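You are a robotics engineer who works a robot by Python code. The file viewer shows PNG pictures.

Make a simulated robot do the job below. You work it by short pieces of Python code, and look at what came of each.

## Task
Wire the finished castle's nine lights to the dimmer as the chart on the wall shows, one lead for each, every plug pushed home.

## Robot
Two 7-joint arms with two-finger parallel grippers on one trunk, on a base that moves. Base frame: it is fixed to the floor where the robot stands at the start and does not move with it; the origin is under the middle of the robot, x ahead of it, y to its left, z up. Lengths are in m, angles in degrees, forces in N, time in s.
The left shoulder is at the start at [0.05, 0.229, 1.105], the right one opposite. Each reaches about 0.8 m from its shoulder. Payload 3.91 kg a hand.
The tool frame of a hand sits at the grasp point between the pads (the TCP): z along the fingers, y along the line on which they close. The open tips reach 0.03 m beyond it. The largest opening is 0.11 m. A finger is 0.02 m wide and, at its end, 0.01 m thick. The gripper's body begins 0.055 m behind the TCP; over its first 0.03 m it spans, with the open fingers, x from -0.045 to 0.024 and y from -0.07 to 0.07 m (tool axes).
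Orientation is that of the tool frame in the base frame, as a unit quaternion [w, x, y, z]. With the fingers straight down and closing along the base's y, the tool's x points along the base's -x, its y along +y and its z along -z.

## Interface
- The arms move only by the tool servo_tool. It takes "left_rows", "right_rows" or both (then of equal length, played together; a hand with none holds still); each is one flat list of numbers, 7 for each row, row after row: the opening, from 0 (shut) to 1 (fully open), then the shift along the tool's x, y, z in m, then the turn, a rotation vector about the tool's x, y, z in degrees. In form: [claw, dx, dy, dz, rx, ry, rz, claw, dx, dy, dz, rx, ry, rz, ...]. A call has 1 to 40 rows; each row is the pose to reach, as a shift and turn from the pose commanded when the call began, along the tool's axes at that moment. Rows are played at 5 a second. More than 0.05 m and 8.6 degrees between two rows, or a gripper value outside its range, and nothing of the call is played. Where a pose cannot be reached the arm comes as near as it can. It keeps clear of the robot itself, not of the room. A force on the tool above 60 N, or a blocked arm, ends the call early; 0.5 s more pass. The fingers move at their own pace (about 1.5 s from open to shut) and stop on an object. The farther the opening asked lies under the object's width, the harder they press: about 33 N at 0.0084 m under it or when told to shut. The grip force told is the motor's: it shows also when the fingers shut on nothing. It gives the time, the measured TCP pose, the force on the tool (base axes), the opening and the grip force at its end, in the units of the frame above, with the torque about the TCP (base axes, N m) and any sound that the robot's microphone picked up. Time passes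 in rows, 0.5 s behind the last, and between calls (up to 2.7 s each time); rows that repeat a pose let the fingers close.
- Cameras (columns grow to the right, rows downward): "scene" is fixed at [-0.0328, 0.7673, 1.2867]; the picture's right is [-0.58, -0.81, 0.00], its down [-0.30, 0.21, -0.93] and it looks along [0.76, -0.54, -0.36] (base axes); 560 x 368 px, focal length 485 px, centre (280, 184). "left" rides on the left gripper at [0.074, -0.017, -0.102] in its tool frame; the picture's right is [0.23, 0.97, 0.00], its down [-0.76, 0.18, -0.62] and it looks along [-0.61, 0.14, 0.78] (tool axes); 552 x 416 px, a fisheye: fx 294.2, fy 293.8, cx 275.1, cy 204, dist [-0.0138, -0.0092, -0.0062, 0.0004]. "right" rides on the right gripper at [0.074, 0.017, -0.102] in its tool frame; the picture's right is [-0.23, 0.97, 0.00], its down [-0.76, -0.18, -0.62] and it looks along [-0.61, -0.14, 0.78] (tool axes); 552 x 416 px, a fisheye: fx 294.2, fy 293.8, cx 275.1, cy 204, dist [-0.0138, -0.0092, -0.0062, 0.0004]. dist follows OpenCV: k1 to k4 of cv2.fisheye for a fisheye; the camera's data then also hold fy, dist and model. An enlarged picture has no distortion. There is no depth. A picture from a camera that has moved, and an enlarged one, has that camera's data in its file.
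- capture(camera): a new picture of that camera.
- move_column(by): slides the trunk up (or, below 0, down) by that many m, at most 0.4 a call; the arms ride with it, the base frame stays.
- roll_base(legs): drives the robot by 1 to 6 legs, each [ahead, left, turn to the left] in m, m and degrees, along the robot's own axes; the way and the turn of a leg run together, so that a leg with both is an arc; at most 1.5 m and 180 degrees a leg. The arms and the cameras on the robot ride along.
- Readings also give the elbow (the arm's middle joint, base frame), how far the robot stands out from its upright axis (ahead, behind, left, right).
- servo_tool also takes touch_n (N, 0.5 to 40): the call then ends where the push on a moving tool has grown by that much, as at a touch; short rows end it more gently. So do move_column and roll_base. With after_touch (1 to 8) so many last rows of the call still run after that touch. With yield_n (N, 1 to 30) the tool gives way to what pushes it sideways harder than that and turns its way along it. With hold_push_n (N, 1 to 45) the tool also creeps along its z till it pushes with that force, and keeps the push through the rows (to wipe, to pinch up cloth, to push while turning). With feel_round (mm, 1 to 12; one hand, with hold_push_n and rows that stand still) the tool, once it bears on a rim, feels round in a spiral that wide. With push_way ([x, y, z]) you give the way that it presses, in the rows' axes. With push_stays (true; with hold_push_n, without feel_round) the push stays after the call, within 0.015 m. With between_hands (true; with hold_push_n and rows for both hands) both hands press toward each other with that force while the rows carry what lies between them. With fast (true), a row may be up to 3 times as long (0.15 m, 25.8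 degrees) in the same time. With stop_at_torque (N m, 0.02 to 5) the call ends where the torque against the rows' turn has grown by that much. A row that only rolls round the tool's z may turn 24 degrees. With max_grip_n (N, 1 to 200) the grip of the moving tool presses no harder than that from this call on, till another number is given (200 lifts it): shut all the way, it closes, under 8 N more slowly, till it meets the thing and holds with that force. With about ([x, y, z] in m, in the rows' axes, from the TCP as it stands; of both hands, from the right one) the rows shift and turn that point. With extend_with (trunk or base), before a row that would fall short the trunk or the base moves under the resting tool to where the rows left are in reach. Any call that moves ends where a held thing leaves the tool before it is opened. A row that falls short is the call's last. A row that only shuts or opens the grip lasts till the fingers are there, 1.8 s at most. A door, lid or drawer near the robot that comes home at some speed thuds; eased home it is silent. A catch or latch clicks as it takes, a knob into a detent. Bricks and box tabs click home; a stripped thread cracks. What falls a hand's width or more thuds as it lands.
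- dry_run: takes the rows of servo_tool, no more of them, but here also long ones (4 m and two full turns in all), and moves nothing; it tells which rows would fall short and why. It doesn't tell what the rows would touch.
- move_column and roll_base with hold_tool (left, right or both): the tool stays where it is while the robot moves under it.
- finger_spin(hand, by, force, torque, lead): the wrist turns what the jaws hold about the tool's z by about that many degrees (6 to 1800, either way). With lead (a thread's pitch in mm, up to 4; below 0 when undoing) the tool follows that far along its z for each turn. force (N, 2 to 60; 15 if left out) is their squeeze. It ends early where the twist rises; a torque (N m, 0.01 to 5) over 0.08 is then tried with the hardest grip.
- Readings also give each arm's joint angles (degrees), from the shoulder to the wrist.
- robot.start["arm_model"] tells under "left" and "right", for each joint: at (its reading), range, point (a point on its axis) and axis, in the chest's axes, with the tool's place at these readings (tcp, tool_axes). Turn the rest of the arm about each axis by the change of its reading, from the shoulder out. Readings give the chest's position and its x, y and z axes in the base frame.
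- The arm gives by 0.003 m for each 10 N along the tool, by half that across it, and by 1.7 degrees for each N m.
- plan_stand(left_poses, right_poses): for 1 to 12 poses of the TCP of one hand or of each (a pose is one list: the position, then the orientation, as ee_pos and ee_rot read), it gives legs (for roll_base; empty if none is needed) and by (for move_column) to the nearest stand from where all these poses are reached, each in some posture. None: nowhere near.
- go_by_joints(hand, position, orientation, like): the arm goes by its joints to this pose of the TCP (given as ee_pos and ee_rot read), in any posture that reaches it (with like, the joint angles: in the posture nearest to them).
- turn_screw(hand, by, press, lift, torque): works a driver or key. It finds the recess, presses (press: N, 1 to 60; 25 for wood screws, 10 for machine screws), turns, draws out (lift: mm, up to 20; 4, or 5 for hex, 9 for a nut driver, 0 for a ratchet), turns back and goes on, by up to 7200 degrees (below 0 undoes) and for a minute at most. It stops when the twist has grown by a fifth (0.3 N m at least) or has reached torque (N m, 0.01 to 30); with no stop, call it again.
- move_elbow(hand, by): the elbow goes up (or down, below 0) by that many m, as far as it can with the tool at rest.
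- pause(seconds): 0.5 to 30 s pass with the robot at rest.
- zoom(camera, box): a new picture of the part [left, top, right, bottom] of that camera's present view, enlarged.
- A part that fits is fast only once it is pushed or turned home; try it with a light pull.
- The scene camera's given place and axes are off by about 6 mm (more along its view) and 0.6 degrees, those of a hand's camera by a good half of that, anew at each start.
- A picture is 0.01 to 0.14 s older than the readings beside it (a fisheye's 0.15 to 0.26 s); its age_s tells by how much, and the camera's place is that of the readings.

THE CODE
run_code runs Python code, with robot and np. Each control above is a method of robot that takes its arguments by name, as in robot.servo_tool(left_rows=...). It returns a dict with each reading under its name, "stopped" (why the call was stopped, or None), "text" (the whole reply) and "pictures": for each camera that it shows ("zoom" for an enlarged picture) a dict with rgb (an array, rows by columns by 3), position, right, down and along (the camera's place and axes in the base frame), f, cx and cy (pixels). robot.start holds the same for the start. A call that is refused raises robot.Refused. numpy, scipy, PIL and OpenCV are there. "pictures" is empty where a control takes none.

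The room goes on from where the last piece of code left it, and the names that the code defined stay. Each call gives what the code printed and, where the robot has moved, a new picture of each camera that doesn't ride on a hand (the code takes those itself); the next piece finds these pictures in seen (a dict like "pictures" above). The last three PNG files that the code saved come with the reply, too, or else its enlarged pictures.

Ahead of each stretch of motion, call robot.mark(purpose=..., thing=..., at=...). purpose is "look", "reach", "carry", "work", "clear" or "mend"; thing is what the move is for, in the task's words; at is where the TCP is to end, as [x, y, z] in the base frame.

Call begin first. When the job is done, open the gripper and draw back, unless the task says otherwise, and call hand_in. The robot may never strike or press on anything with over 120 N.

Request:
begin()

```text
The code runs in /workdir/runs/start0.
clock: 0.0
left_ee_pos: [0.2194, 0.1868, 1.1861]
left_ee_rot: [-0.001, 0.001, 1.0, -0.001]
left_ft_force: [0.3, -0.1, 0.4]
left_torque: [0.0, 0.02, -0.01]
left_opening: 0.1101
left_finger_force: 0.2
left_joint angles: [132.2, 51.5, -72.1, 124.0, -35.8, 111.5, -91.8]
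left_elbow: [0.2008, 0.4614, 1.2478]
right_ee_pos: [0.3515, -0.0313, 1.1101]
right_ee_rot: [0.0, 0.0, 1.0, -0.001]
right_ft_force: [0.4, 0.1, 0.5]
right_torque: [0.01, -0.02, -0.02]
right_opening: 0.1101
right_finger_force: 0.0
right_joint angles: [107.9, 19.7, -73.1, 103.6, -67.2, 107.3, -90.1]
right_elbow: [0.3351, -0.3174, 1.2015]
trunk travel left (down, up): [-0.325, 0.178]
robot x, y, heading: [-0.0013, -0.0025, 0.0]
stands out: [0.405, 0.295, 0.525, 0.376]
chest position: [0.0003, 0.0002, 1.1042]
chest axes: [[1.0, 0.0, 0.0], [0.0, 1.0, 0.0], [0.0, 0.0, 1.0]]
at 0 s; pictures: scene
```

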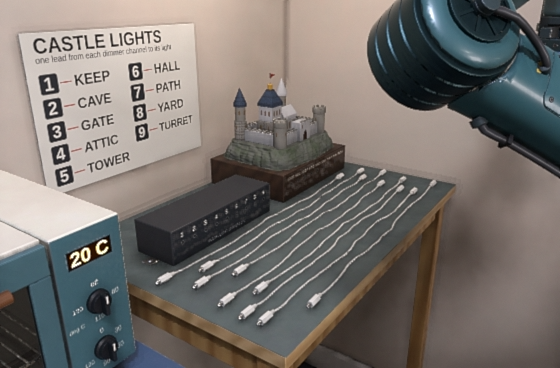

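```python
from PIL import Image
import os, json
print(robot.start.keys())
print({k:v for k,v in robot.start.items() if k not in ('pictures','text')})
def save(p,name,scale=1):
    im=Image.fromarray(p['rgb'])
    if scale!=1: im=im.resize((im.width*scale,im.height*scale),Image.LANCZOS)
    im.save(name)
z1=robot.zoom(camera='scene',box=[120,160,290,275])['pictures']['zoom']
z2=robot.zoom(camera='scene',box=[200,110,370,225])['pictures']['zoom']
z3=robot.zoom(camera='scene',box=[10,10,230,200])['pictures']['zoom']
save(z1,'a.png');save(z2,'b.png');save(z3,'c.png')
print({k:v for k,v in z1.items() if k!='rgb'}, z1['rgb'].shape)
```

```text
dict_keys(['stopped', 'text', 'clock', 'left_ee_pos', 'left_ee_rot', 'left_ft_force', 'left_torque', 'left_opening', 'left_finger_force', 'left_joint angles', 'left_elbow', 'right_ee_pos', 'right_ee_rot', 'right_ft_force', 'right_torque', 'right_opening', 'right_finger_force', 'right_joint angles', 'right_elbow', 'trunk travel left (down, up)', 'robot x, y, heading', 'stands out', 'chest position', 'chest axes', 'pictures', 'arm_model'])
{'stopped': None, 'clock': 0.0, 'left_ee_pos': [0.2194, 0.1868, 1.1861], 'left_ee_rot': [-0.001, 0.001, 1.0, -0.001], 'left_ft_force': [0.3, -0.1, 0.4], 'left_torque': [0.0, 0.02, -0.01], 'left_opening': 0.1101, 'left_finger_force': 0.2, 'left_joint angles': [132.2, 51.5, -72.1, 124.0, -35.8, 111.5, -91.8], 'left_elbow': [0.2008, 0.4614, 1.2478], 'right_ee_pos': [0.3515, -0.0313, 1.1101], 'right_ee_rot': [0.0, 0.0, 1.0, -0.001], 'right_ft_force': [0.4, 0.1, 0.5], 'right_torque': [0.01, -0.02, -0.02], 'right_opening': 0.1101, 'right_finger_force': 0.0, 'right_joint angles': [107.9, 19.7, -73.1, 103.6, -67.2, 107.3, -90.1], 'right_elbow': [0.3351, -0.3174, 1.2015], 'trunk travel left (down, up)': [-0.325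, 0.178], 'robot x, y, heading': [-0.0013, -0.0025, 0.0], 'stands out': [0.405, 0.295, 0.525, 0.376], 'chest position': [0.0003, 0.0002, 1.1042], 'chest axes': [[1.0, 0.0, 0.0], [0.0, 1.0, 0.0], [0.0, 0.0, 1.0]], 'arm_model': {'left': {'at': [132.24, 51.46, -72.08, 123.96, -35.78, 111.53, -91.76], 'range': [[-66.0, 170.0], [-23.0, 147.0], [-147.0, 147.0], [2.0, 144.0], [-164.0, 164.0], [-115.0, 115.0], [-172.0, 172.0]], 'point': [[0.05, 0.1646, 0.0], [0.05, 0.229, 0.0], [0.0929, 0.3017, 0.039], [0.1999, 0.4596, 0.1444], [0.2141, 0.3768, 0.195], [0.2197, 0.1874, 0.2705], [0.2197, 0.1872, 0.2155]], 'axis': [[0.0, -1.0, 0.0], [-0.6722, 0.0, 0.7404], [-0.4613, -0.7821, -0.4189], [0.8178, -0.1918, -0.5426], [-0.0277, 0.9287, -0.3699], [0.9995, 0.0301, 0.0006], [-0.0007, 0.0031, 1.0]], 'slides': [False, False, False, False, False, False, False], 'tcp': [0.2198, 0.1868, 0.0805], 'tool_axes': [[-1.0, 0.0006, -0.0007], [0.0007, 1.0, -0.0031], [0.0007, -0.0031, -1.0]]}, 'right': {'at': [107.87, 19.74, -73.05, 103.57, -67.25, 107.32, -90.06], 'range': [[-66.0, 170.0], [-23.0, 147.0], [-147.0, 147.0], [2.0, 144.0], [-164.0, 164.0], [-115.0, 115.0], [-172.0, 172.0]], 'point': [[0.05, -0.1646, 0.0], [0.05, -0.229, 0.0], [0.1333, -0.2604, 0.0269], [0.3321, -0.3157, 0.0971], [0.3507, -0.2264, 0.1331], [0.3511, -0.0317, 0.194], [0.3511, -0.0317, 0.139]], 'axis': [[0.0, -1.0, 0.0], [0.3069, 0.0, -0.9517], [0.8958, -0.3378, 0.2889], [-0.3873, -0.2743, 0.8802], [0.0019, 0.9545, 0.2983], [-1.0, 0.002, -0.0001], [0.0001, 0.0007, -1.0]], 'slides': [False, False, False, False, False, False, False], 'tcp': [0.3511, -0.0316, 0.004], 'tool_axes': [[-1.0, 0.0009, -0.0001], [0.0009, 1.0, 0.0007], [0.0001, 0.0007, -1.0]]}}}
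{'position': array([-0.0328,  0.7673,  1.2867]), 'right': array([-0.5815, -0.8136,  0.    ]), 'down': array([-0.2968,  0.2121, -0.9311]), 'along': array([ 0.7575, -0.5414, -0.3649]), 'f': 1552.0, 'cx': 520.0, 'cy': 76.8, 'age_s': 0.037} (368, 560, 3)
at 0 s; pictures: a.png, b.png, c.png
```

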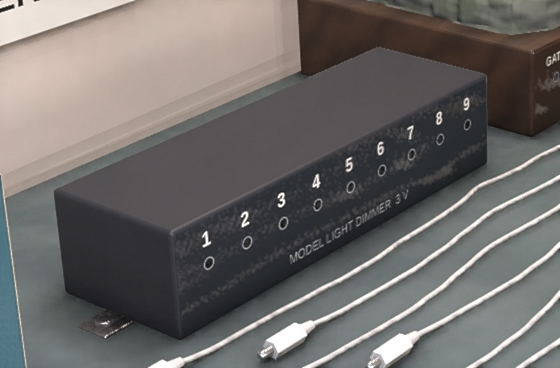

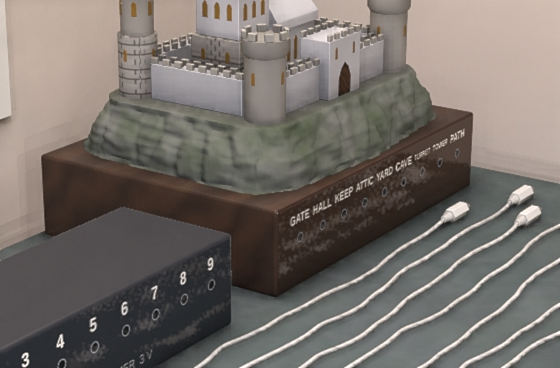

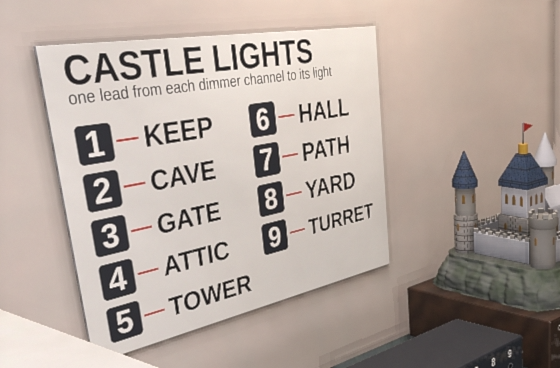

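```python
l0=robot.capture(camera='left')['pictures']['left']
r0=robot.capture(camera='right')['pictures']['right']
save(l0,'a.png',2);save(r0,'b.png',2)
print({k:v for k,v in l0.items() if k!='rgb'})
print({k:v for k,v in r0.items() if k!='rgb'})
```

```text
{'position': array([0.1459, 0.1702, 1.2886]), 'right': array([-0.2278,  0.9737, -0.0017]), 'down': array([0.7603, 0.179 , 0.6244]), 'along': array([ 0.6084,  0.1409, -0.7811]), 'f': 294.2, 'cx': 275.1, 'cy': 204.0, 'fy': 293.8, 'dist': array([-0.0138, -0.0092, -0.0062,  0.0004]), 'model': 'fisheye', 'age_s': 0.23}
{'position': array([ 0.2768, -0.0147,  1.21  ]), 'right': array([0.2294, 0.9733, 0.0018]), 'down': array([ 0.761 , -0.1805,  0.6231]), 'along': array([ 0.6068, -0.1415, -0.7821]), 'f': 294.2, 'cx': 275.1, 'cy': 204.0, 'fy': 293.8, 'dist': array([-0.0138, -0.0092, -0.0062,  0.0004]), 'model': 'fisheye', 'age_s': 0.2}
at 0 s; pictures: a.png, b.png
```

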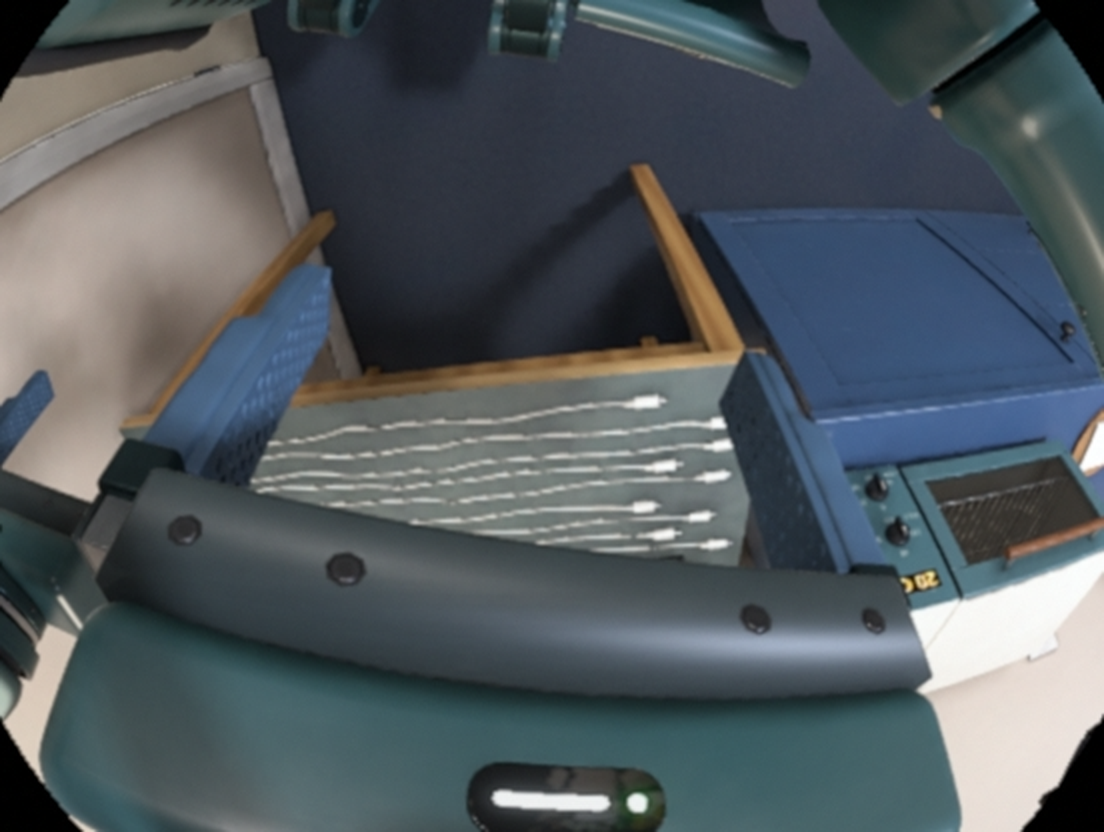

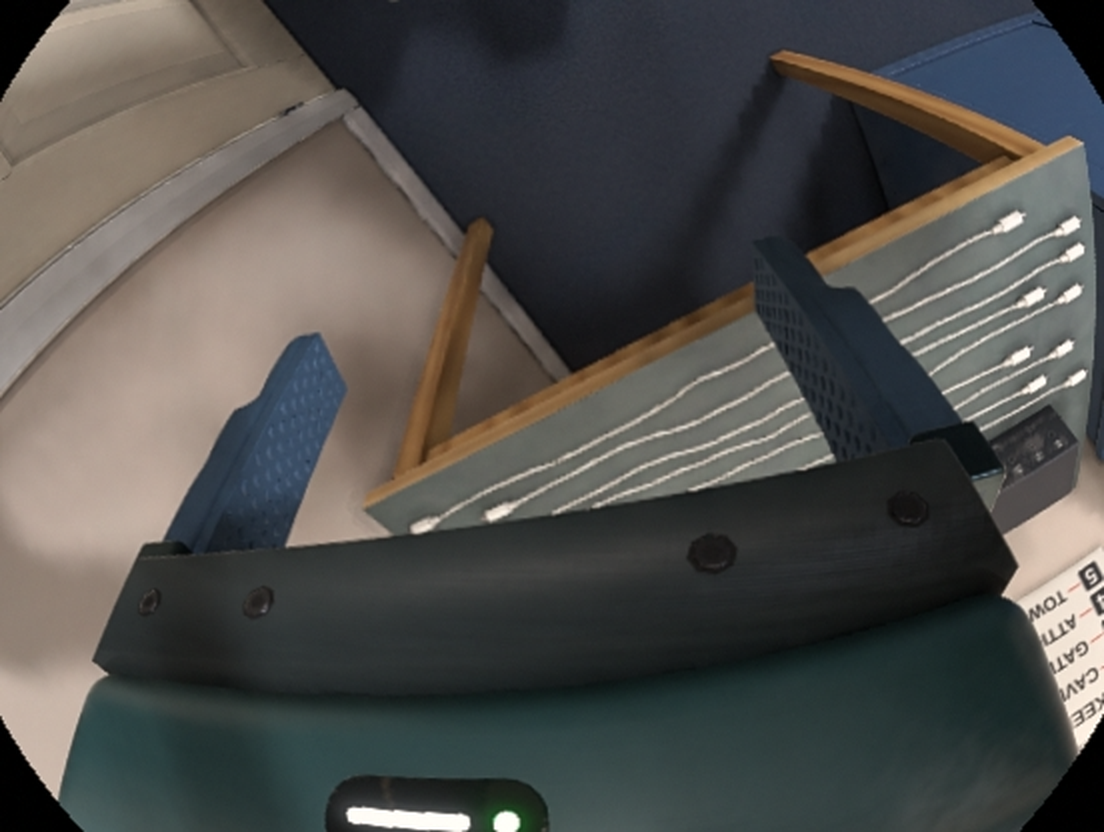

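```python
def zoom(cam,box):
    return robot.zoom(camera=cam,box=[float(b) for b in box])['pictures']['zoom']
def zc(cam,cx,cy,w):
    h=w*(368/560 if cam=='scene' else 416/552)
    return zoom(cam,[cx-w/2,cy-h/2,cx+w/2,cy+h/2])
zA=zc('scene',195,275,94); zB=zc('scene',270,298,120); zC=zc('scene',310,175,94)
save(zA,'a.png',2);save(zB,'b.png',2);save(zC,'c.png',2)
for z in (zA,zB,zC): print(z['f'],z['cx'],z['cy'])
```

```text
2888.0 786.1 -357.9
2263.3 326.7 -348.0
2888.0 101.4 237.6
at 0 s; pictures: a.png, b.png, c.png
```

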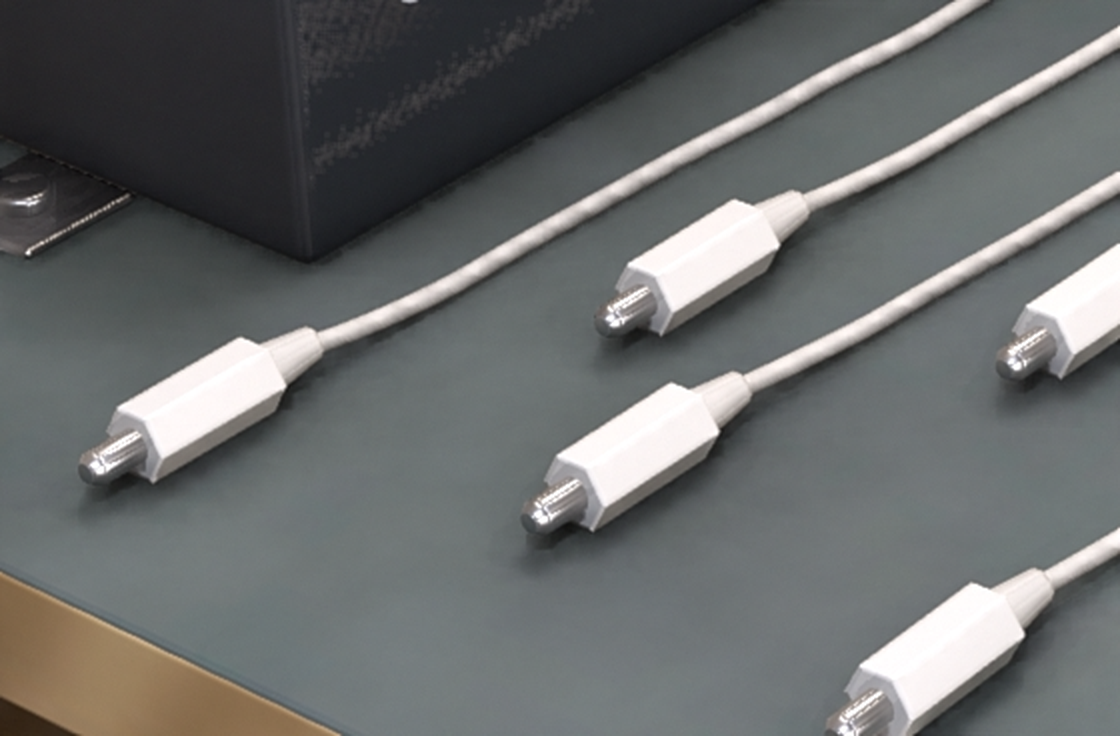

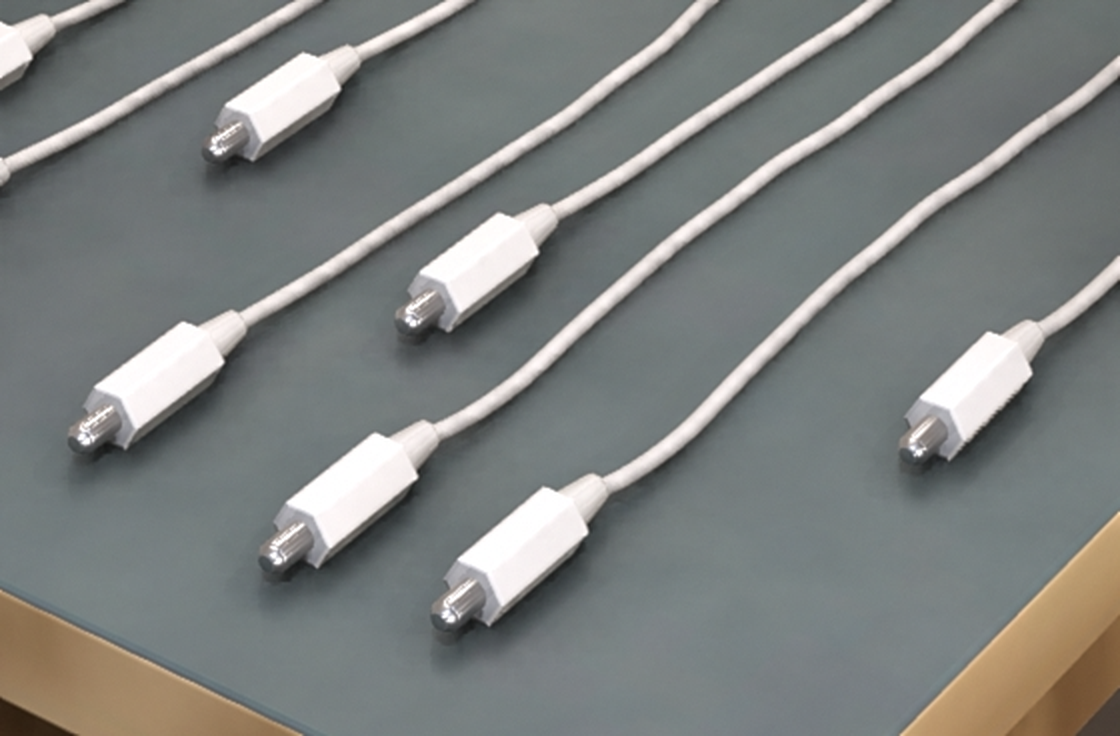

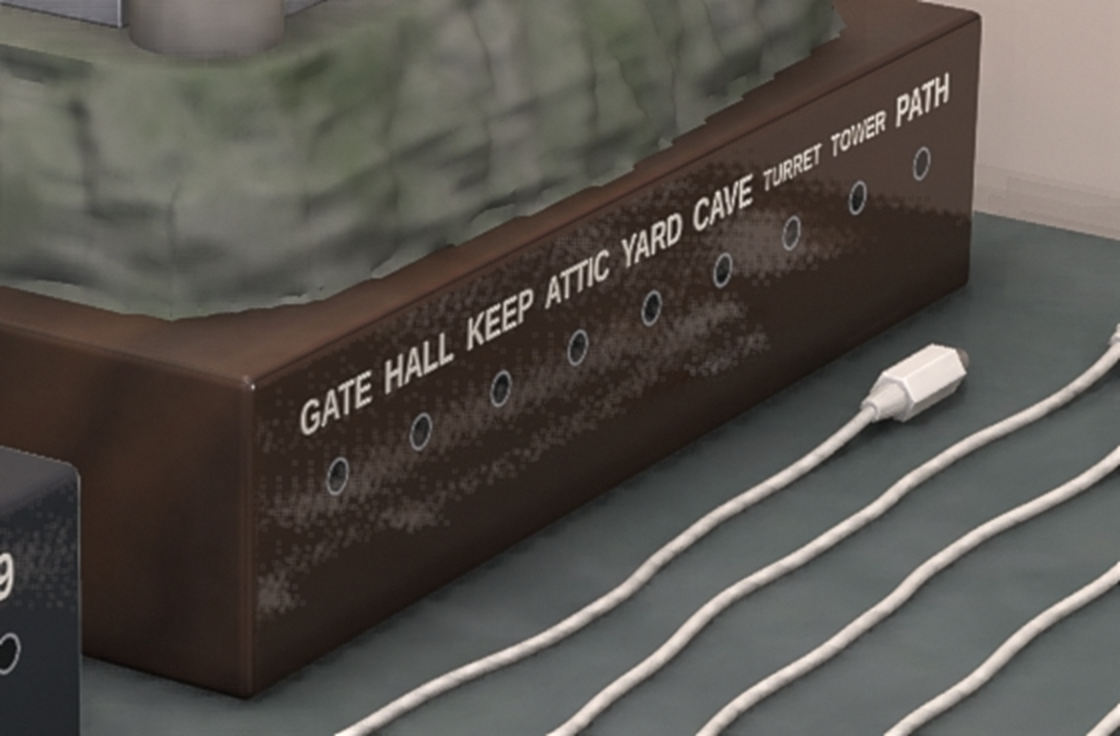

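```python
zL=zc('left',335,235,120); zR=zc('right',505,150,92); zD=zc('scene',395,185,100)
save(zL,'a.png',2);save(zR,'b.png',2);save(zD,'c.png',2)
for z in (zL,zR,zD): print({k:v for k,v in z.items() if k!='rgb'},z['rgb'].shape)
```

```text
{'position': array([0.1459, 0.1702, 1.2886]), 'right': array([-0.2278,  0.9737, -0.0017]), 'down': array([0.7603, 0.179 , 0.6244]), 'along': array([ 0.6084,  0.1409, -0.7811]), 'f': 1241.0, 'cx': 0.4, 'cy': 132.0, 'age_s': 0.23} (552, 552, 3)
{'position': array([ 0.2768, -0.0147,  1.21  ]), 'right': array([0.2294, 0.9733, 0.0018]), 'down': array([ 0.761 , -0.1805,  0.6231]), 'along': array([ 0.6068, -0.1415, -0.7821]), 'f': 684.4, 'cx': -500.0, 'cy': 471.4, 'age_s': 0.2} (552, 552, 3)
{'position': array([-0.0328,  0.7673,  1.2867]), 'right': array([-0.5815, -0.8136,  0.    ]), 'down': array([-0.2968,  0.2121, -0.9311]), 'along': array([ 0.7575, -0.5414, -0.3649]), 'f': 2712.4, 'cx': -363.2, 'cy': 178.4, 'age_s': 0.037} (368, 560, 3)
at 0 s; pictures: a.png, b.png, c.png
```

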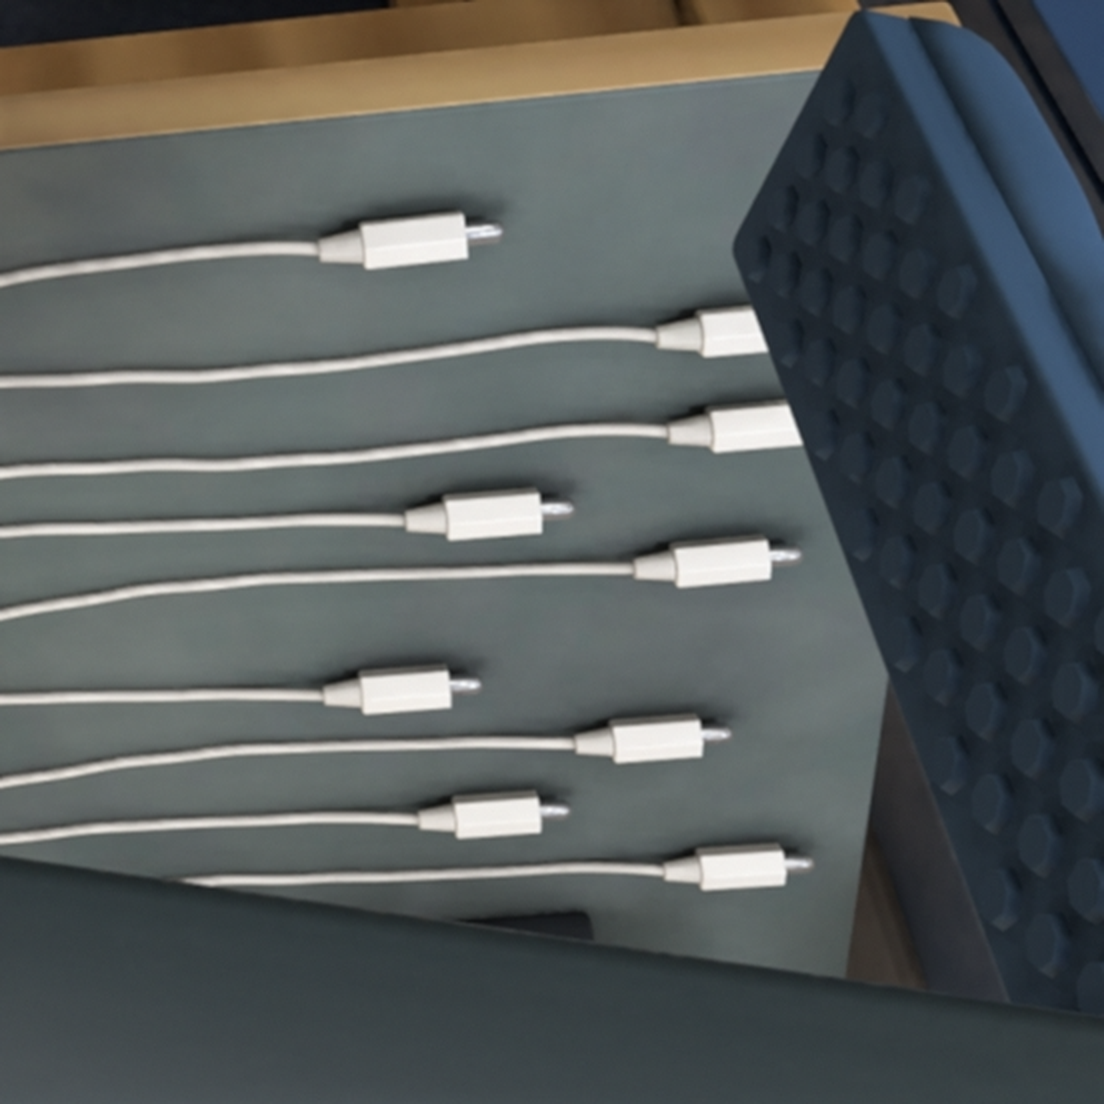

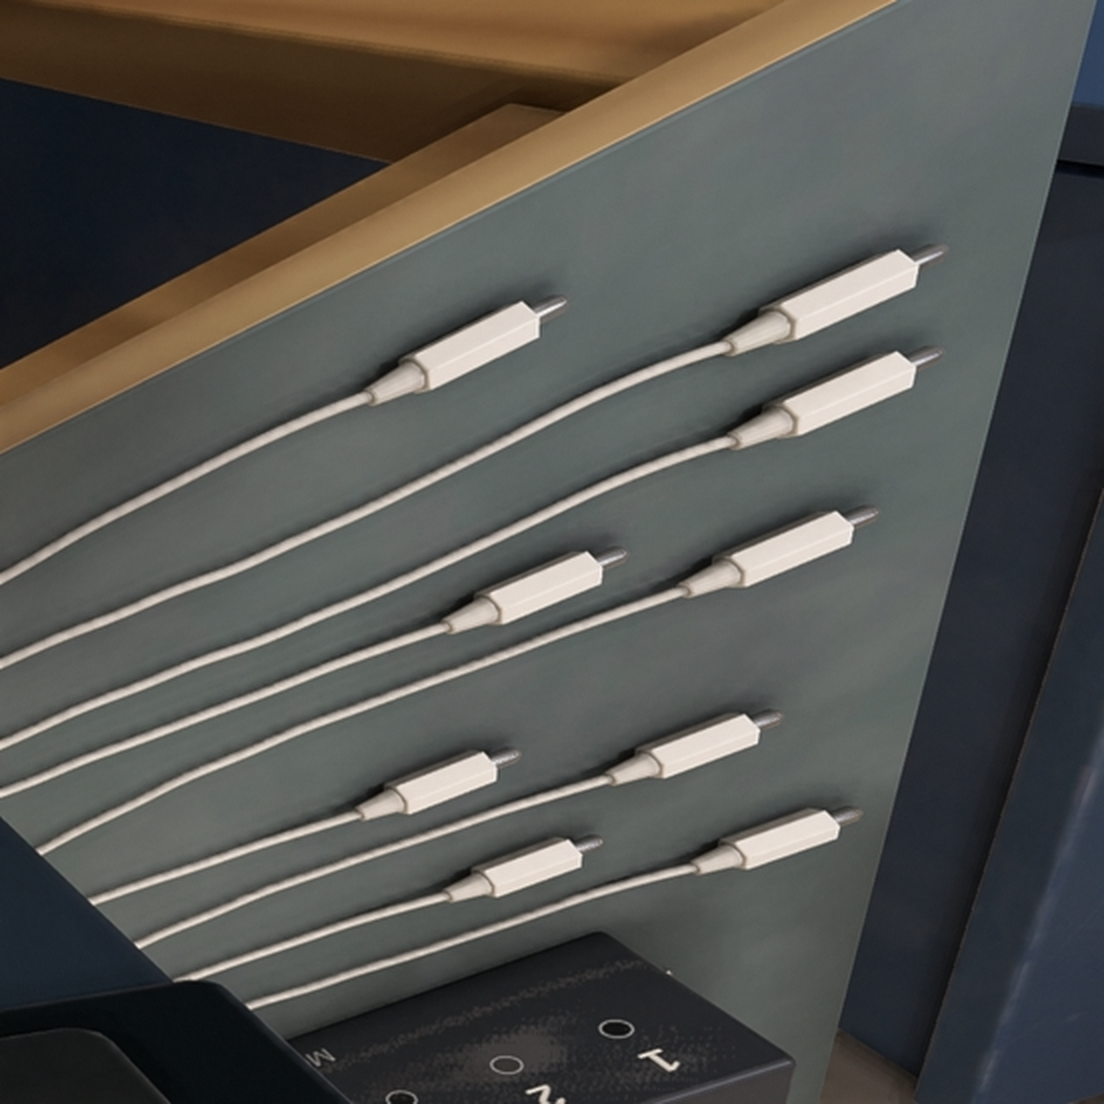

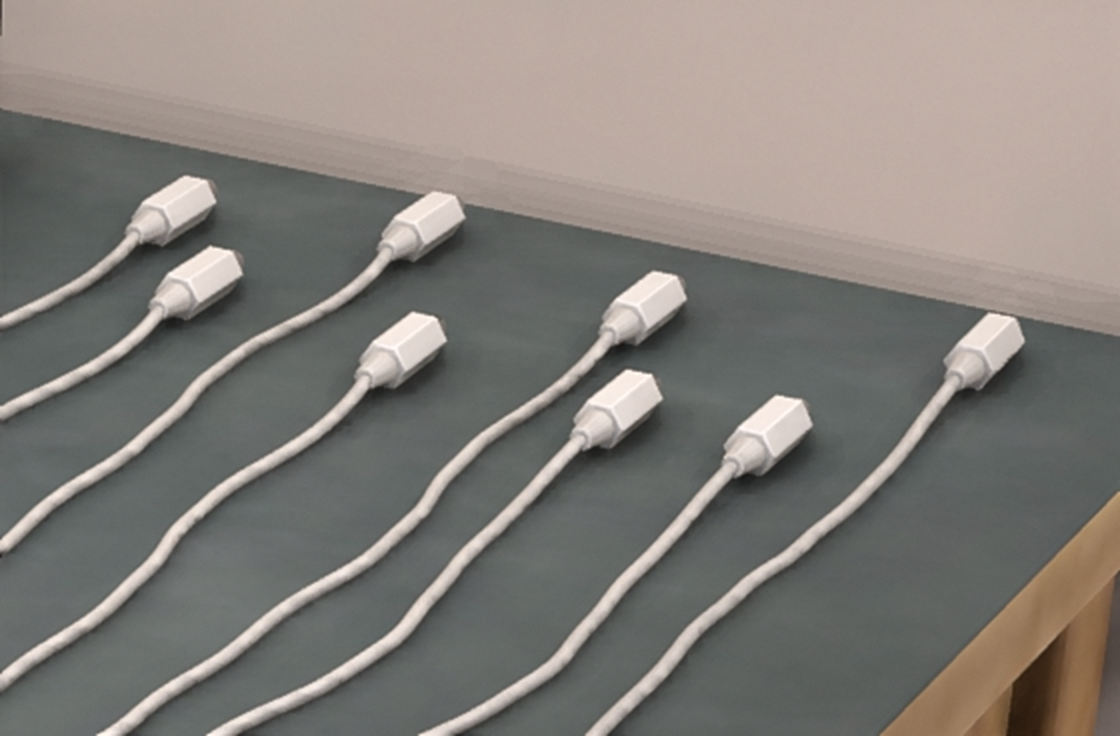

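```python
import cv2
from scipy.spatial.transform import Rotation as Rot, Slerp
from scipy.optimize import least_squares
np.set_printoptions(precision=4,suppress=True,linewidth=160)
def ray(p,u,v,s=1):
    # u,v in a picture shown s times enlarged
    u=u/s; v=v/s
    if p.get('model')=='fisheye':
        K=np.array([[p['f'],0,p['cx']],[0,p['fy'],p['cy']],[0,0,1]])
        x,y=cv2.fisheye.undistortPoints(np.array([[[u,v]]],float),K,np.array(p['dist'],float))[0,0]
    else:
        x=(u-p['cx'])/p['f']; y=(v-p['cy'])/p['f']
    d=np.array(p['along'])+x*np.array(p['right'])+y*np.array(p['down'])
    return np.array(p['position'],float), d/np.linalg.norm(d)
def proj(p,X,s=1):
    X=np.atleast_2d(X)-p['position']
    c=np.stack([X@p['right'],X@p['down'],X@p['along']],1)
    if p.get('model')=='fisheye':
        r=np.hypot(c[:,0],c[:,1]); th=np.arctan2(r,c[:,2]); k=p['dist']
        td=th*(1+k[0]*th**2+k[1]*th**4+k[2]*th**6+k[3]*th**8)
        uv=np.stack([p['f']*td*c[:,0]/r+p['cx'],p['fy']*td*c[:,1]/r+p['cy']],1)
    else:
        uv=np.stack([p['f']*c[:,0]/c[:,2]+p['cx'],p['f']*c[:,1]/c[:,2]+p['cy']],1)
    return uv*s
def tri(rs):
    A=np.zeros((3,3));b=np.zeros(3)
    for o,d in rs:
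        M=np.eye(3)-np.outer(d,d);A+=M;b+=M@o
    X=np.linalg.solve(A,b)
    return X,[round(float(np.linalg.norm(np.cross(X-o,d)))*1000,1) for o,d in rs]
def onz(r,z):
    o,d=r; return o+d*(z-o[2])/d[2]
obsT={'L':{0:(812,863),1:(569,811),2:(731,734),3:(481,685),4:(802,555),5:(574,509),8:(502,231)},
'R':{0:(863,814),1:(602,843),2:(781,717),3:(520,755),4:(877,512),5:(626,554),6:(942,353),7:(946,249),8:(566,302)},
'A':{0:(88,471),1:(603,322),2:(530,520),3:(1004,365)},
'B':{3:(209,153),4:(76,443),5:(402,324),6:(267,563),7:(439,619),8:(906,454)}}
obsS={'L':{0:(665,872),1:(419,821),2:(576,743),3:(324,695),4:(635,569),5:(406,520),6:(667,432),7:(657,336),8:(318,249)},
'R':{0:(695,867),1:(447,895),2:(609,777),3:(358,812),4:(684,590),5:(446,626),6:(732,440),7:(727,347),8:(369,396)},
'A':{0:(320,341),1:(806,203),2:(748,385),4:(1050,581)},
'B':{3:(357,55),4:(244,320),5:(555,213),6:(438,432),7:(606,485),8:(1040,329)}}
P={'L':zL,'R':zR,'A':zA,'B':zB}
for i in range(9):
    T,e=tri([ray(P[k],*obsT[k][i],2) for k in P if i in obsT[k]])
    S,e2=tri([ray(P[k],*obsS[k][i],2) for k in P if i in obsS[k]])
    print(i,T,e,S,e2,np.linalg.norm(T-S).round(4))
print(tri([ray(zR,616,1028,2),ray(z1,208.5,263.5)]),tri([ray(zR,506,1065,2),ray(z1,247,243)]))
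```

```text
0 [0.662  0.531  0.8312] [3.1, 2.0, 1.2] [0.6751 0.4899 0.8309] [4.1, 3.0, 1.3] 0.0431
1 [0.656  0.4533 0.8308] [3.6, 2.4, 1.3] [0.6692 0.4123 0.8308] [4.5, 3.1, 1.5] 0.043
2 [0.6146 0.4852 0.8307] [3.5, 2.4, 1.1] [0.6278 0.4441 0.8306] [4.0, 3.0, 1.1] 0.0432
3 [0.6107 0.4106 0.8307] [4.1, 2.0, 0.9, 1.3] [0.6245 0.3698 0.8305] [4.5, 3.3, 1.3] 0.0431
4 [0.5448 0.4749 0.8307] [3.7, 2.7, 1.0] [0.5588 0.4336 0.8309] [4.4, 2.8, 0.8, 0.8] 0.0436
5 [0.5427 0.4113 0.8305] [3.8, 2.7, 1.1] [0.5559 0.37   0.8308] [4.2, 3.0, 1.3] 0.0433
6 [0.4973 0.4647 0.8293] [0.8, 0.8] [0.512  0.4237 0.8307] [4.0, 3.0, 1.1] 0.0436
7 [0.4683 0.45   0.8294] [1.3, 1.3] [0.4834 0.4091 0.8308] [4.0, 2.9, 1.1] 0.0436
8 [0.4617 0.3625 0.8302] [4.1, 3.1, 1.0] [0.476  0.3216 0.8308] [4.4, 3.2, 1.2] 0.0434
(array([0.7121, 0.4538, 0.8622]), [0.8, 0.8]) (array([0.7228, 0.4244, 0.8621]), [0.5, 0.5])
at 0 s; pictures: none, as the robot has not moved
```

```python
sc=robot.start['pictures']['scene']
zt=0.8245
for n,(p,u,v,s) in {'dim FL bottom':(z1,182,339,1),'dim FR bottom':(z1,485,164,1),'dim BL bottom':(z1,66,293,1),
  'cas FL bottom':(zC,247,697,2),'cas FR bottom':(zC,967,283,2),'table FL':(sc,287,357,1),'table FR':(sc,456,184,1),'table back R1':(zD,0,110,2),'table back R2':(zD,1119,336,2),'table left':(sc,131,281,1),'table back':(z1,10,200,1),'table back2':(z1,297,76,1)}.items():
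    print(n,onz(ray(p,u,v,s),zt))
dimpx=[(208.5,263.5),(247,243),(283.5,223.5),(318,205),(350.5,187.5),(382,171),(411.5,155),(440,139.5),(467,125)]
caspx=[(338,476),(421,431),(501,388),(578,347),(652,308),(723,270),(792,233),(858,198),(921,163)]
for z in (0.862,):
    print(np.array([onz(ray(z1,*q),z) for q in dimpx]))
    print(np.array([onz(ray(zC,*q,2),z) for q in caspx]))
print(onz(ray(zC,870,410,2),0.8305))
for q in [(133,237),(158,311),(386,251),(365,381),(608,337),(580,439),(731,468),(953,383)]:
    print(onz(ray(zD,*q,2),0.8305))
z4=zc('scene',345,172,94);save(z4,'a.png',2)
z5=zc('scene',290,130,200);save(z5,'b.png',2)
save(sc,'c.png',2)
```

```text
dim FL bottom [0.7054 0.4767 0.8245]
dim FR bottom [0.8024 0.2011 0.8245]
dim BL bottom [0.7954 0.5114 0.8245]
cas FL bottom [0.8228 0.1449 0.8245]
cas FR bottom [ 0.9229 -0.1409  0.8245]
table FL [0.3937 0.4507 0.8245]
table FR [ 0.6594 -0.2924  0.8245]
table back R1 [ 0.9605 -0.1785  0.8245]
table back R2 [ 0.6846 -0.2803  0.8245]
table left [0.7025 0.5585 0.8245]
table back [0.9415 0.4964 0.8245]
table back2 [1.0341 0.2288 0.8245]
[[0.7139 0.4533 0.862 ]
 [0.7241 0.424  0.862 ]
 [0.7343 0.3947 0.862 ]
 [0.7445 0.3655 0.862 ]
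 [0.7548 0.3366 0.862 ]
 [0.7646 0.3076 0.862 ]
 [0.7749 0.2786 0.862 ]
 [0.7854 0.2494 0.862 ]
 [0.7956 0.2205 0.862 ]]
[[ 0.8326  0.1153  0.862 ]
 [ 0.843   0.0862  0.862 ]
 [ 0.8532  0.0572  0.862 ]
 [ 0.8633  0.0283  0.862 ]
 [ 0.8731 -0.0003  0.862 ]
 [ 0.8832 -0.0291  0.862 ]
 [ 0.8934 -0.0581  0.862 ]
 [ 0.9033 -0.0867  0.862 ]
 [ 0.9139 -0.1157  0.862 ]]
[ 0.8602 -0.0537  0.8305]
[ 0.8574 -0.1269  0.8305]
[ 0.8172 -0.0962  0.8305]
[ 0.8146 -0.17    0.8305]
[ 0.7573 -0.1031  0.8305]
[ 0.744  -0.1695  0.8305]
[ 0.705  -0.1163  0.8305]
[ 0.6743 -0.1304  0.8305]
[ 0.6786 -0.2111  0.8305]
at 0 s; pictures: a.png, b.png, c.png
```

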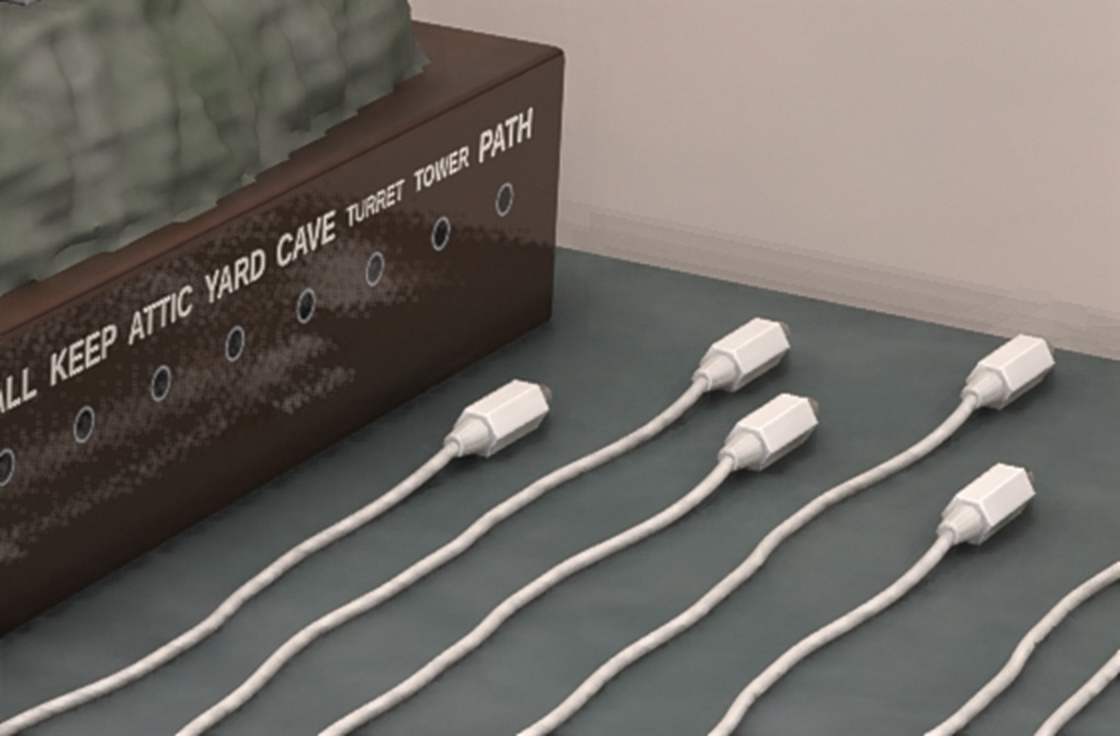

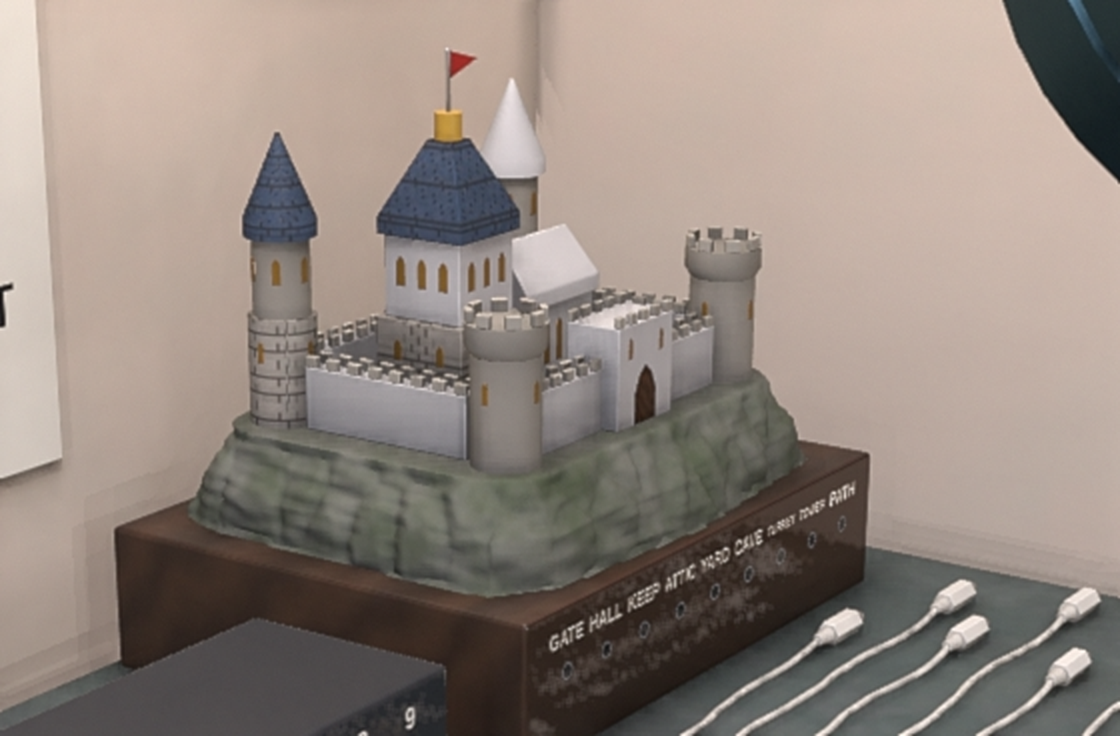

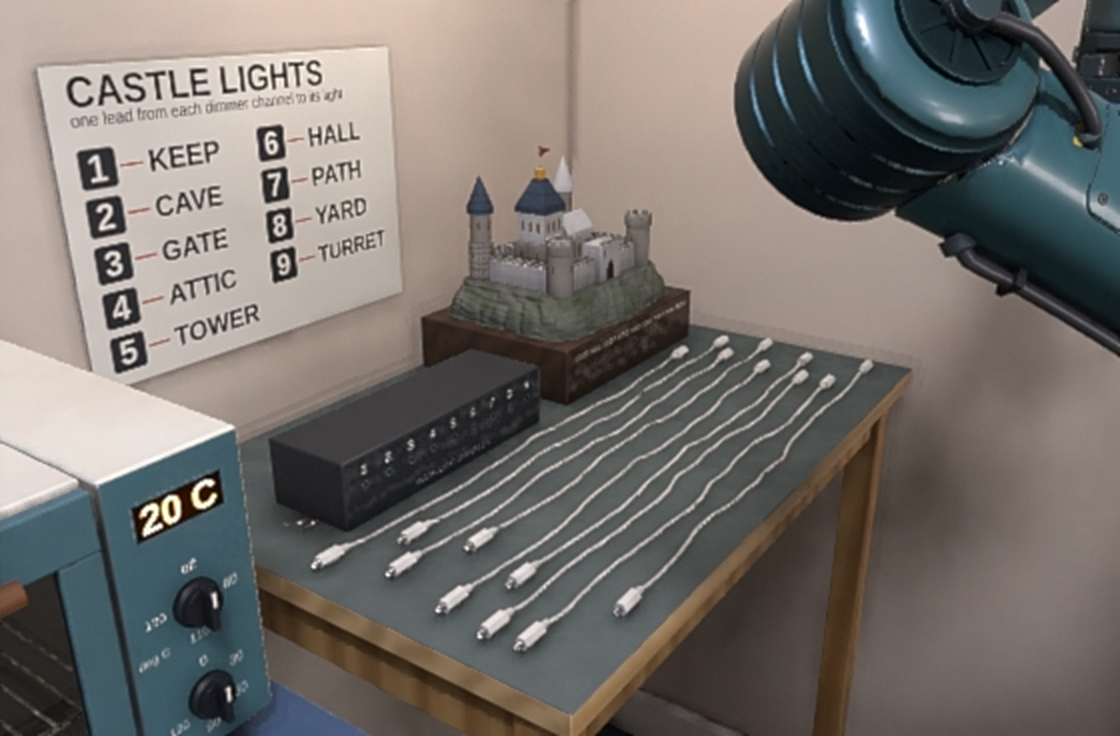

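```python
ang=np.radians(19.3)
def Rz(a): return np.array([[np.cos(a),-np.sin(a),0],[np.sin(a),np.cos(a),0],[0,0,1]])
RT=Rz(ang)
T=lambda X: np.asarray(X)@RT      # base -> table axes
B=lambda X: np.asarray(X)@RT.T    # table axes -> base
print('wall/floor',[T(onz(ray(r0,*q,2),0)) for q in [(340,92),(280,112),(150,190),(30,280),(350,92),(450,215),(570,370)]])
print('wall/floor L',[T(onz(ray(l0,*q,2),0)) for q in [(268,58),(150,90),(20,160),(305,200),(355,365)]])
print('legs',T(onz(ray(r0,483,222,2),0)),T(onz(ray(r0,778,60,2),0)),T(onz(ray(l0,638,168,2),0)),T(onz(ray(l0,326,214,2),0)))
print('cabinet floor',[T(onz(ray(l0,*q,2),0)) for q in [(698,213),(860,208),(1020,214)]])
for a,b in [((877,488),(213,693)),((897,533),(199,603)),((915,582),(178,507))]:
    X,e=tri([ray(l0,*a,2),ray(sc,*b,2)]);print('oven',T(X),e)
def onu(r,u):
    o,d=r;o=T(o);d=T(d); return o+d*(u-o[0])/d[0]
def onv(r,v):
    o,d=r;o=T(o);d=T(d); return o+d*(v-o[1])/d[1]
print('dim top',onu(ray(z1,169,231),0.824),onu(ray(z1,487,73),0.824),'cas top',onu(ray(zC,250,378,2),0.824),onu(ray(zC,981,14,2),0.824))
for u in (0.86,0.88,0.9):
    print(u,'FLtower',onu(ray(z5,506,320,2),u),'FRtower',onu(ray(z5,723,240,2),u),'gate',onu(ray(z5,617,320,2),u),onu(ray(z5,671,305,2),u))
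print('corner',[onu(ray(sc,574,60,2),u) for u in (1.06,1.08,1.1)])
```

```text
wall/floor [array([ 0.1346, -0.5384,  0.    ]), array([ 0.0771, -0.6726,  0.    ]), array([-0.0363, -1.0803,  0.    ]), array([-0.2218, -1.7016,  0.    ]), array([ 0.149 , -0.5214,  0.    ]), array([ 0.5019, -0.517 ,  0.    ]), array([ 0.9941, -0.5149,  0.    ])]
wall/floor L [array([ 0.156 , -0.5192, -0.    ]), array([ 0.1177, -0.8713,  0.    ]), array([ 0.104, -1.477,  0.   ]), array([ 0.5235, -0.5139,  0.    ]), array([ 1.0102, -0.5187,  0.    ])]
legs [ 0.5563 -0.4671 -0.    ] [0.5535 0.2601 0.    ] [0.5578 0.2675 0.    ] [ 0.57   -0.4696  0.    ]
cabinet floor [array([0.6758, 0.4043, 0.    ]), array([0.6667, 0.8322, 0.    ]), array([0.6517, 1.4143, 0.    ])]
oven [0.6956 0.4507 0.8636] [0.6, 0.6]
oven [0.6968 0.45   0.9325] [0.4, 0.4]
oven [0.7031 0.4496 0.9978] [0.3, 0.3]
dim top [0.824  0.2183 0.8938] [ 0.824  -0.0791  0.893 ] cas top [ 0.824  -0.1352  0.8926] [ 0.824  -0.4372  0.8919]
0.86 FLtower [ 0.86   -0.1717  1.0093] FRtower [ 0.86   -0.3477  1.0115] gate [ 0.86   -0.2574  0.9918] [ 0.86   -0.3028  0.9895]
0.88 FLtower [ 0.88   -0.2002  1.0006] FRtower [ 0.88   -0.3816  1.0028] gate [ 0.88   -0.2885  0.9826] [ 0.88   -0.3353  0.9802]
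0.9 FLtower [ 0.9    -0.2287  0.9919] FRtower [ 0.9    -0.4156  0.9942] gate [ 0.9    -0.3196  0.9733] [ 0.9    -0.3679  0.9709]
corner [array([ 1.06  , -0.4899,  1.1886]), array([ 1.08  , -0.5192,  1.1862]), array([ 1.1   , -0.5484,  1.1839])]
at 0 s; pictures: none, as the robot has not moved
```

```python
import time
AM=robot.start['arm_model']
def fk(h,q,full=False):
    m=AM[h]; R=np.eye(3); t=np.zeros(3); pts=[]
    for i in range(7):
        p=np.array(m['point'][i]); a=np.array(m['axis'][i]); a=a/np.linalg.norm(a)
        pts.append(R@p+t)
        Ri=Rot.from_rotvec(a*np.radians(q[i]-m['at'][i])).as_matrix()
        t=t+R@(p-Ri@p); R=R@Ri
    tcp=R@np.array(m['tcp'])+t; Rt=R@np.array(m['tool_axes']).T
    return (tcp,Rt,pts) if full else (tcp,Rt)
def Rtool(yaw,phi,roll=0):
    # in table axes: pin direction yawed from +u, hand leaning back by phi
    R0=np.array([[-1,0,0],[0,1,0],[0,0,-1.]])
    return Rz(np.radians(yaw))@Rot.from_euler('x',roll,degrees=True).as_matrix()@Rot.from_euler('y',-phi,degrees=True).as_matrix()@R0
print(Rtool(0,20))
def ik(h,p,R,q0,ey=None):
    rg=np.array(AM[h]['range'])
    def f(q):
        t,Rt,pts=fk(h,q,True)
        r=[*(t-p)*100,*Rot.from_matrix(Rt.T@R).as_rotvec()*20]
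        r+= list((q-q0)*0.0005)
        if ey is not None: r.append((pts[3][1]-ey)*5)
        return r
    s=least_squares(f,np.clip(q0,rg[:,0]+3,rg[:,1]-3),bounds=(rg[:,0]+2,rg[:,1]-2))
    t,Rt,pts=fk(h,s.x,True)
    return s.x,np.linalg.norm(t-p),pts[3]
for ch in ([0.2,0,1.105],[0.2,0,1.22]):
    ch=np.array(ch);print('chest',ch)
    for h,p,yaw in [('right',(0.8,-0.411,0.888),0),('right',(0.8,-0.166,0.888),0),('right',(0.757,-0.415,0.856),-90),('right',(0.57,-0.435,0.856),-90),('left',(0.8,0.19,0.888),0),('left',(0.8,-0.055,0.888),0),('left',(0.76,0.25,0.856),90),('left',(0.555,0.16,0.856),90)]:
        for ey in (None,-0.3 if h=='right' else 0.3):
            q,e,el=ik(h,np.array(p)-ch,Rtool(yaw,18),np.array(AM[h]['at']),ey)
            print(h,p,ey,q.round(0),round(e,4),(el+ch).round(3))
```

```text
[[-0.9397  0.      0.342 ]
 [ 0.      1.      0.    ]
 [-0.342   0.     -0.9397]]
chest [0.2   0.    1.105]
right (0.8, -0.411, 0.888) None [  86.   54.  -90.   69.  -96.   69. -164.] 0.0 [ 0.447 -0.469  1.09 ]
right (0.8, -0.411, 0.888) -0.3 [  59.   47.  -42.   69. -122.   86. -170.] 0.0003 [ 0.45  -0.445  1.005]
right (0.8, -0.166, 0.888) None [  89.   31.  -95.   79. -104.   73. -130.] 0.0 [ 0.525 -0.373  1.098]
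right (0.8, -0.166, 0.888) -0.3 [  54.   15.  -34.   79. -149.  102. -151.] 0.0 [ 0.504 -0.301  0.942]
right (0.757, -0.415, 0.856) None [  87.   47.  -98.   68. -105.   87.  -67.] 0.0 [ 0.474 -0.444  1.089]
right (0.757, -0.415, 0.856) -0.3 [ 110.   36. -145.   68.  -74.   66.  -67.] 0.0002 [ 0.496 -0.404  1.178]
right (0.57, -0.435, 0.856) None [  83.   81.  -96.  116. -111.   90.  -53.] 0.0 [ 0.319 -0.532  1.095]
right (0.57, -0.435, 0.856) -0.3 [ 126.   75. -145.  116. -105.   80.  -50.] 0.0003 [ 0.334 -0.525  1.146]
left (0.8, 0.19, 0.888) None [  96.   33. -106.   80.  -96.   66. -131.] 0.0 [0.519 0.383 1.128]
left (0.8, 0.19, 0.888) 0.3 [ 117.   20. -145.   80.  -65.   42. -136.] 0.0001 [0.521 0.323 1.224]
left (0.8, -0.055, 0.888) None [  96.   -7. -111.   51.  -88.   67. -121.] 0.0 [0.555 0.173 1.128]
left (0.8, -0.055, 0.888) 0.3 [  86.   -5.  -90.   51. -109.   78. -122.] 0.0004 [0.556 0.183 1.083]
left (0.76, 0.25, 0.856) None [  95.   29. -113.   72.  -93.   84.  -47.] 0.0 [0.529 0.363 1.124]
left (0.76, 0.25, 0.856) 0.3 [ 111.   18. -145.   72.  -66.   66.  -50.] 0.0 [0.535 0.311 1.196]
left (0.555, 0.16, 0.856) None [  93.   35. -107.  120.  -97.   93.   -4.] 0.0 [0.516 0.389 1.115]
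left (0.555, 0.16, 0.856) 0.3 [ 123.   16. -141.  120.  -77.   59.   -5.] 0.0 [0.511 0.3   1.258]
chest [0.2  0.   1.22]
right (0.8, -0.411, 0.888) None [  74.   50.  -93.   61.  -96.   55. -166.] 0.0 [ 0.458 -0.452  1.161]
right (0.8, -0.411, 0.888) -0.3 [  55.   46.  -55.   61. -118.   68. -170.] 0.0003 [ 0.444 -0.44   1.099]
right (0.8, -0.166, 0.888) None [  79.   28. -101.   72. -109.   60. -128.] 0.0 [ 0.528 -0.356  1.162]
right (0.8, -0.166, 0.888) -0.3 [  46.   16.  -38.   72. -152.   87. -151.] 0.0 [ 0.477 -0.301  1.02 ]
right (0.757, -0.415, 0.856) None [  75.   41. -101.   58. -107.   73.  -67.] 0.0 [ 0.487 -0.418  1.154]
right (0.757, -0.415, 0.856) -0.3 [  94.   32. -145.   57.  -73.   55.  -67.] 0.0002 [ 0.521 -0.381  1.221]
right (0.57, -0.435, 0.856) None [  70.   74. -102.  107. -120.   74.  -47.] 0.0 [ 0.349 -0.521  1.18 ]
right (0.57, -0.435, 0.856) -0.3 [ 104.   65. -145.  106. -112.   61.  -40.] 0.0003 [ 0.39  -0.506  1.239]
left (0.8, 0.19, 0.888) None [  85.   29. -111.   73. -102.   54. -129.] 0.0 [0.528 0.364 1.189]
left (0.8, 0.19, 0.888) 0.3 [ 101.   17. -145.   72.  -75.   34. -130.] 0.0 [0.547 0.311 1.263]
left (0.8, -0.055, 0.888) None [  83.  -12. -117.   40.  -91.   58. -122.] 0.0 [0.546 0.149 1.173]
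left (0.8, -0.055, 0.888) 0.3 [  73.   -9.  -90.   40. -118.   68. -125.] 0.0006 [0.54  0.161 1.131]
left (0.76, 0.25, 0.856) None [  83.   24. -116.   62.  -97.   74.  -47.] 0.0 [0.538 0.338 1.176]
left (0.76, 0.25, 0.856) 0.3 [  94.   16. -142.   62.  -74.   60.  -48.] 0.0 [0.552 0.3   1.225]
left (0.555, 0.16, 0.856) None [  76.   32. -110.  111. -114.   88.   -5.] 0.0 [0.513 0.378 1.147]
left (0.555, 0.16, 0.856) 0.3 [ 101.   16. -141.  111.  -96.   60.    3.] 0.0 [0.549 0.3   1.262]
at 0 s; pictures: none, as the robot has not moved
```

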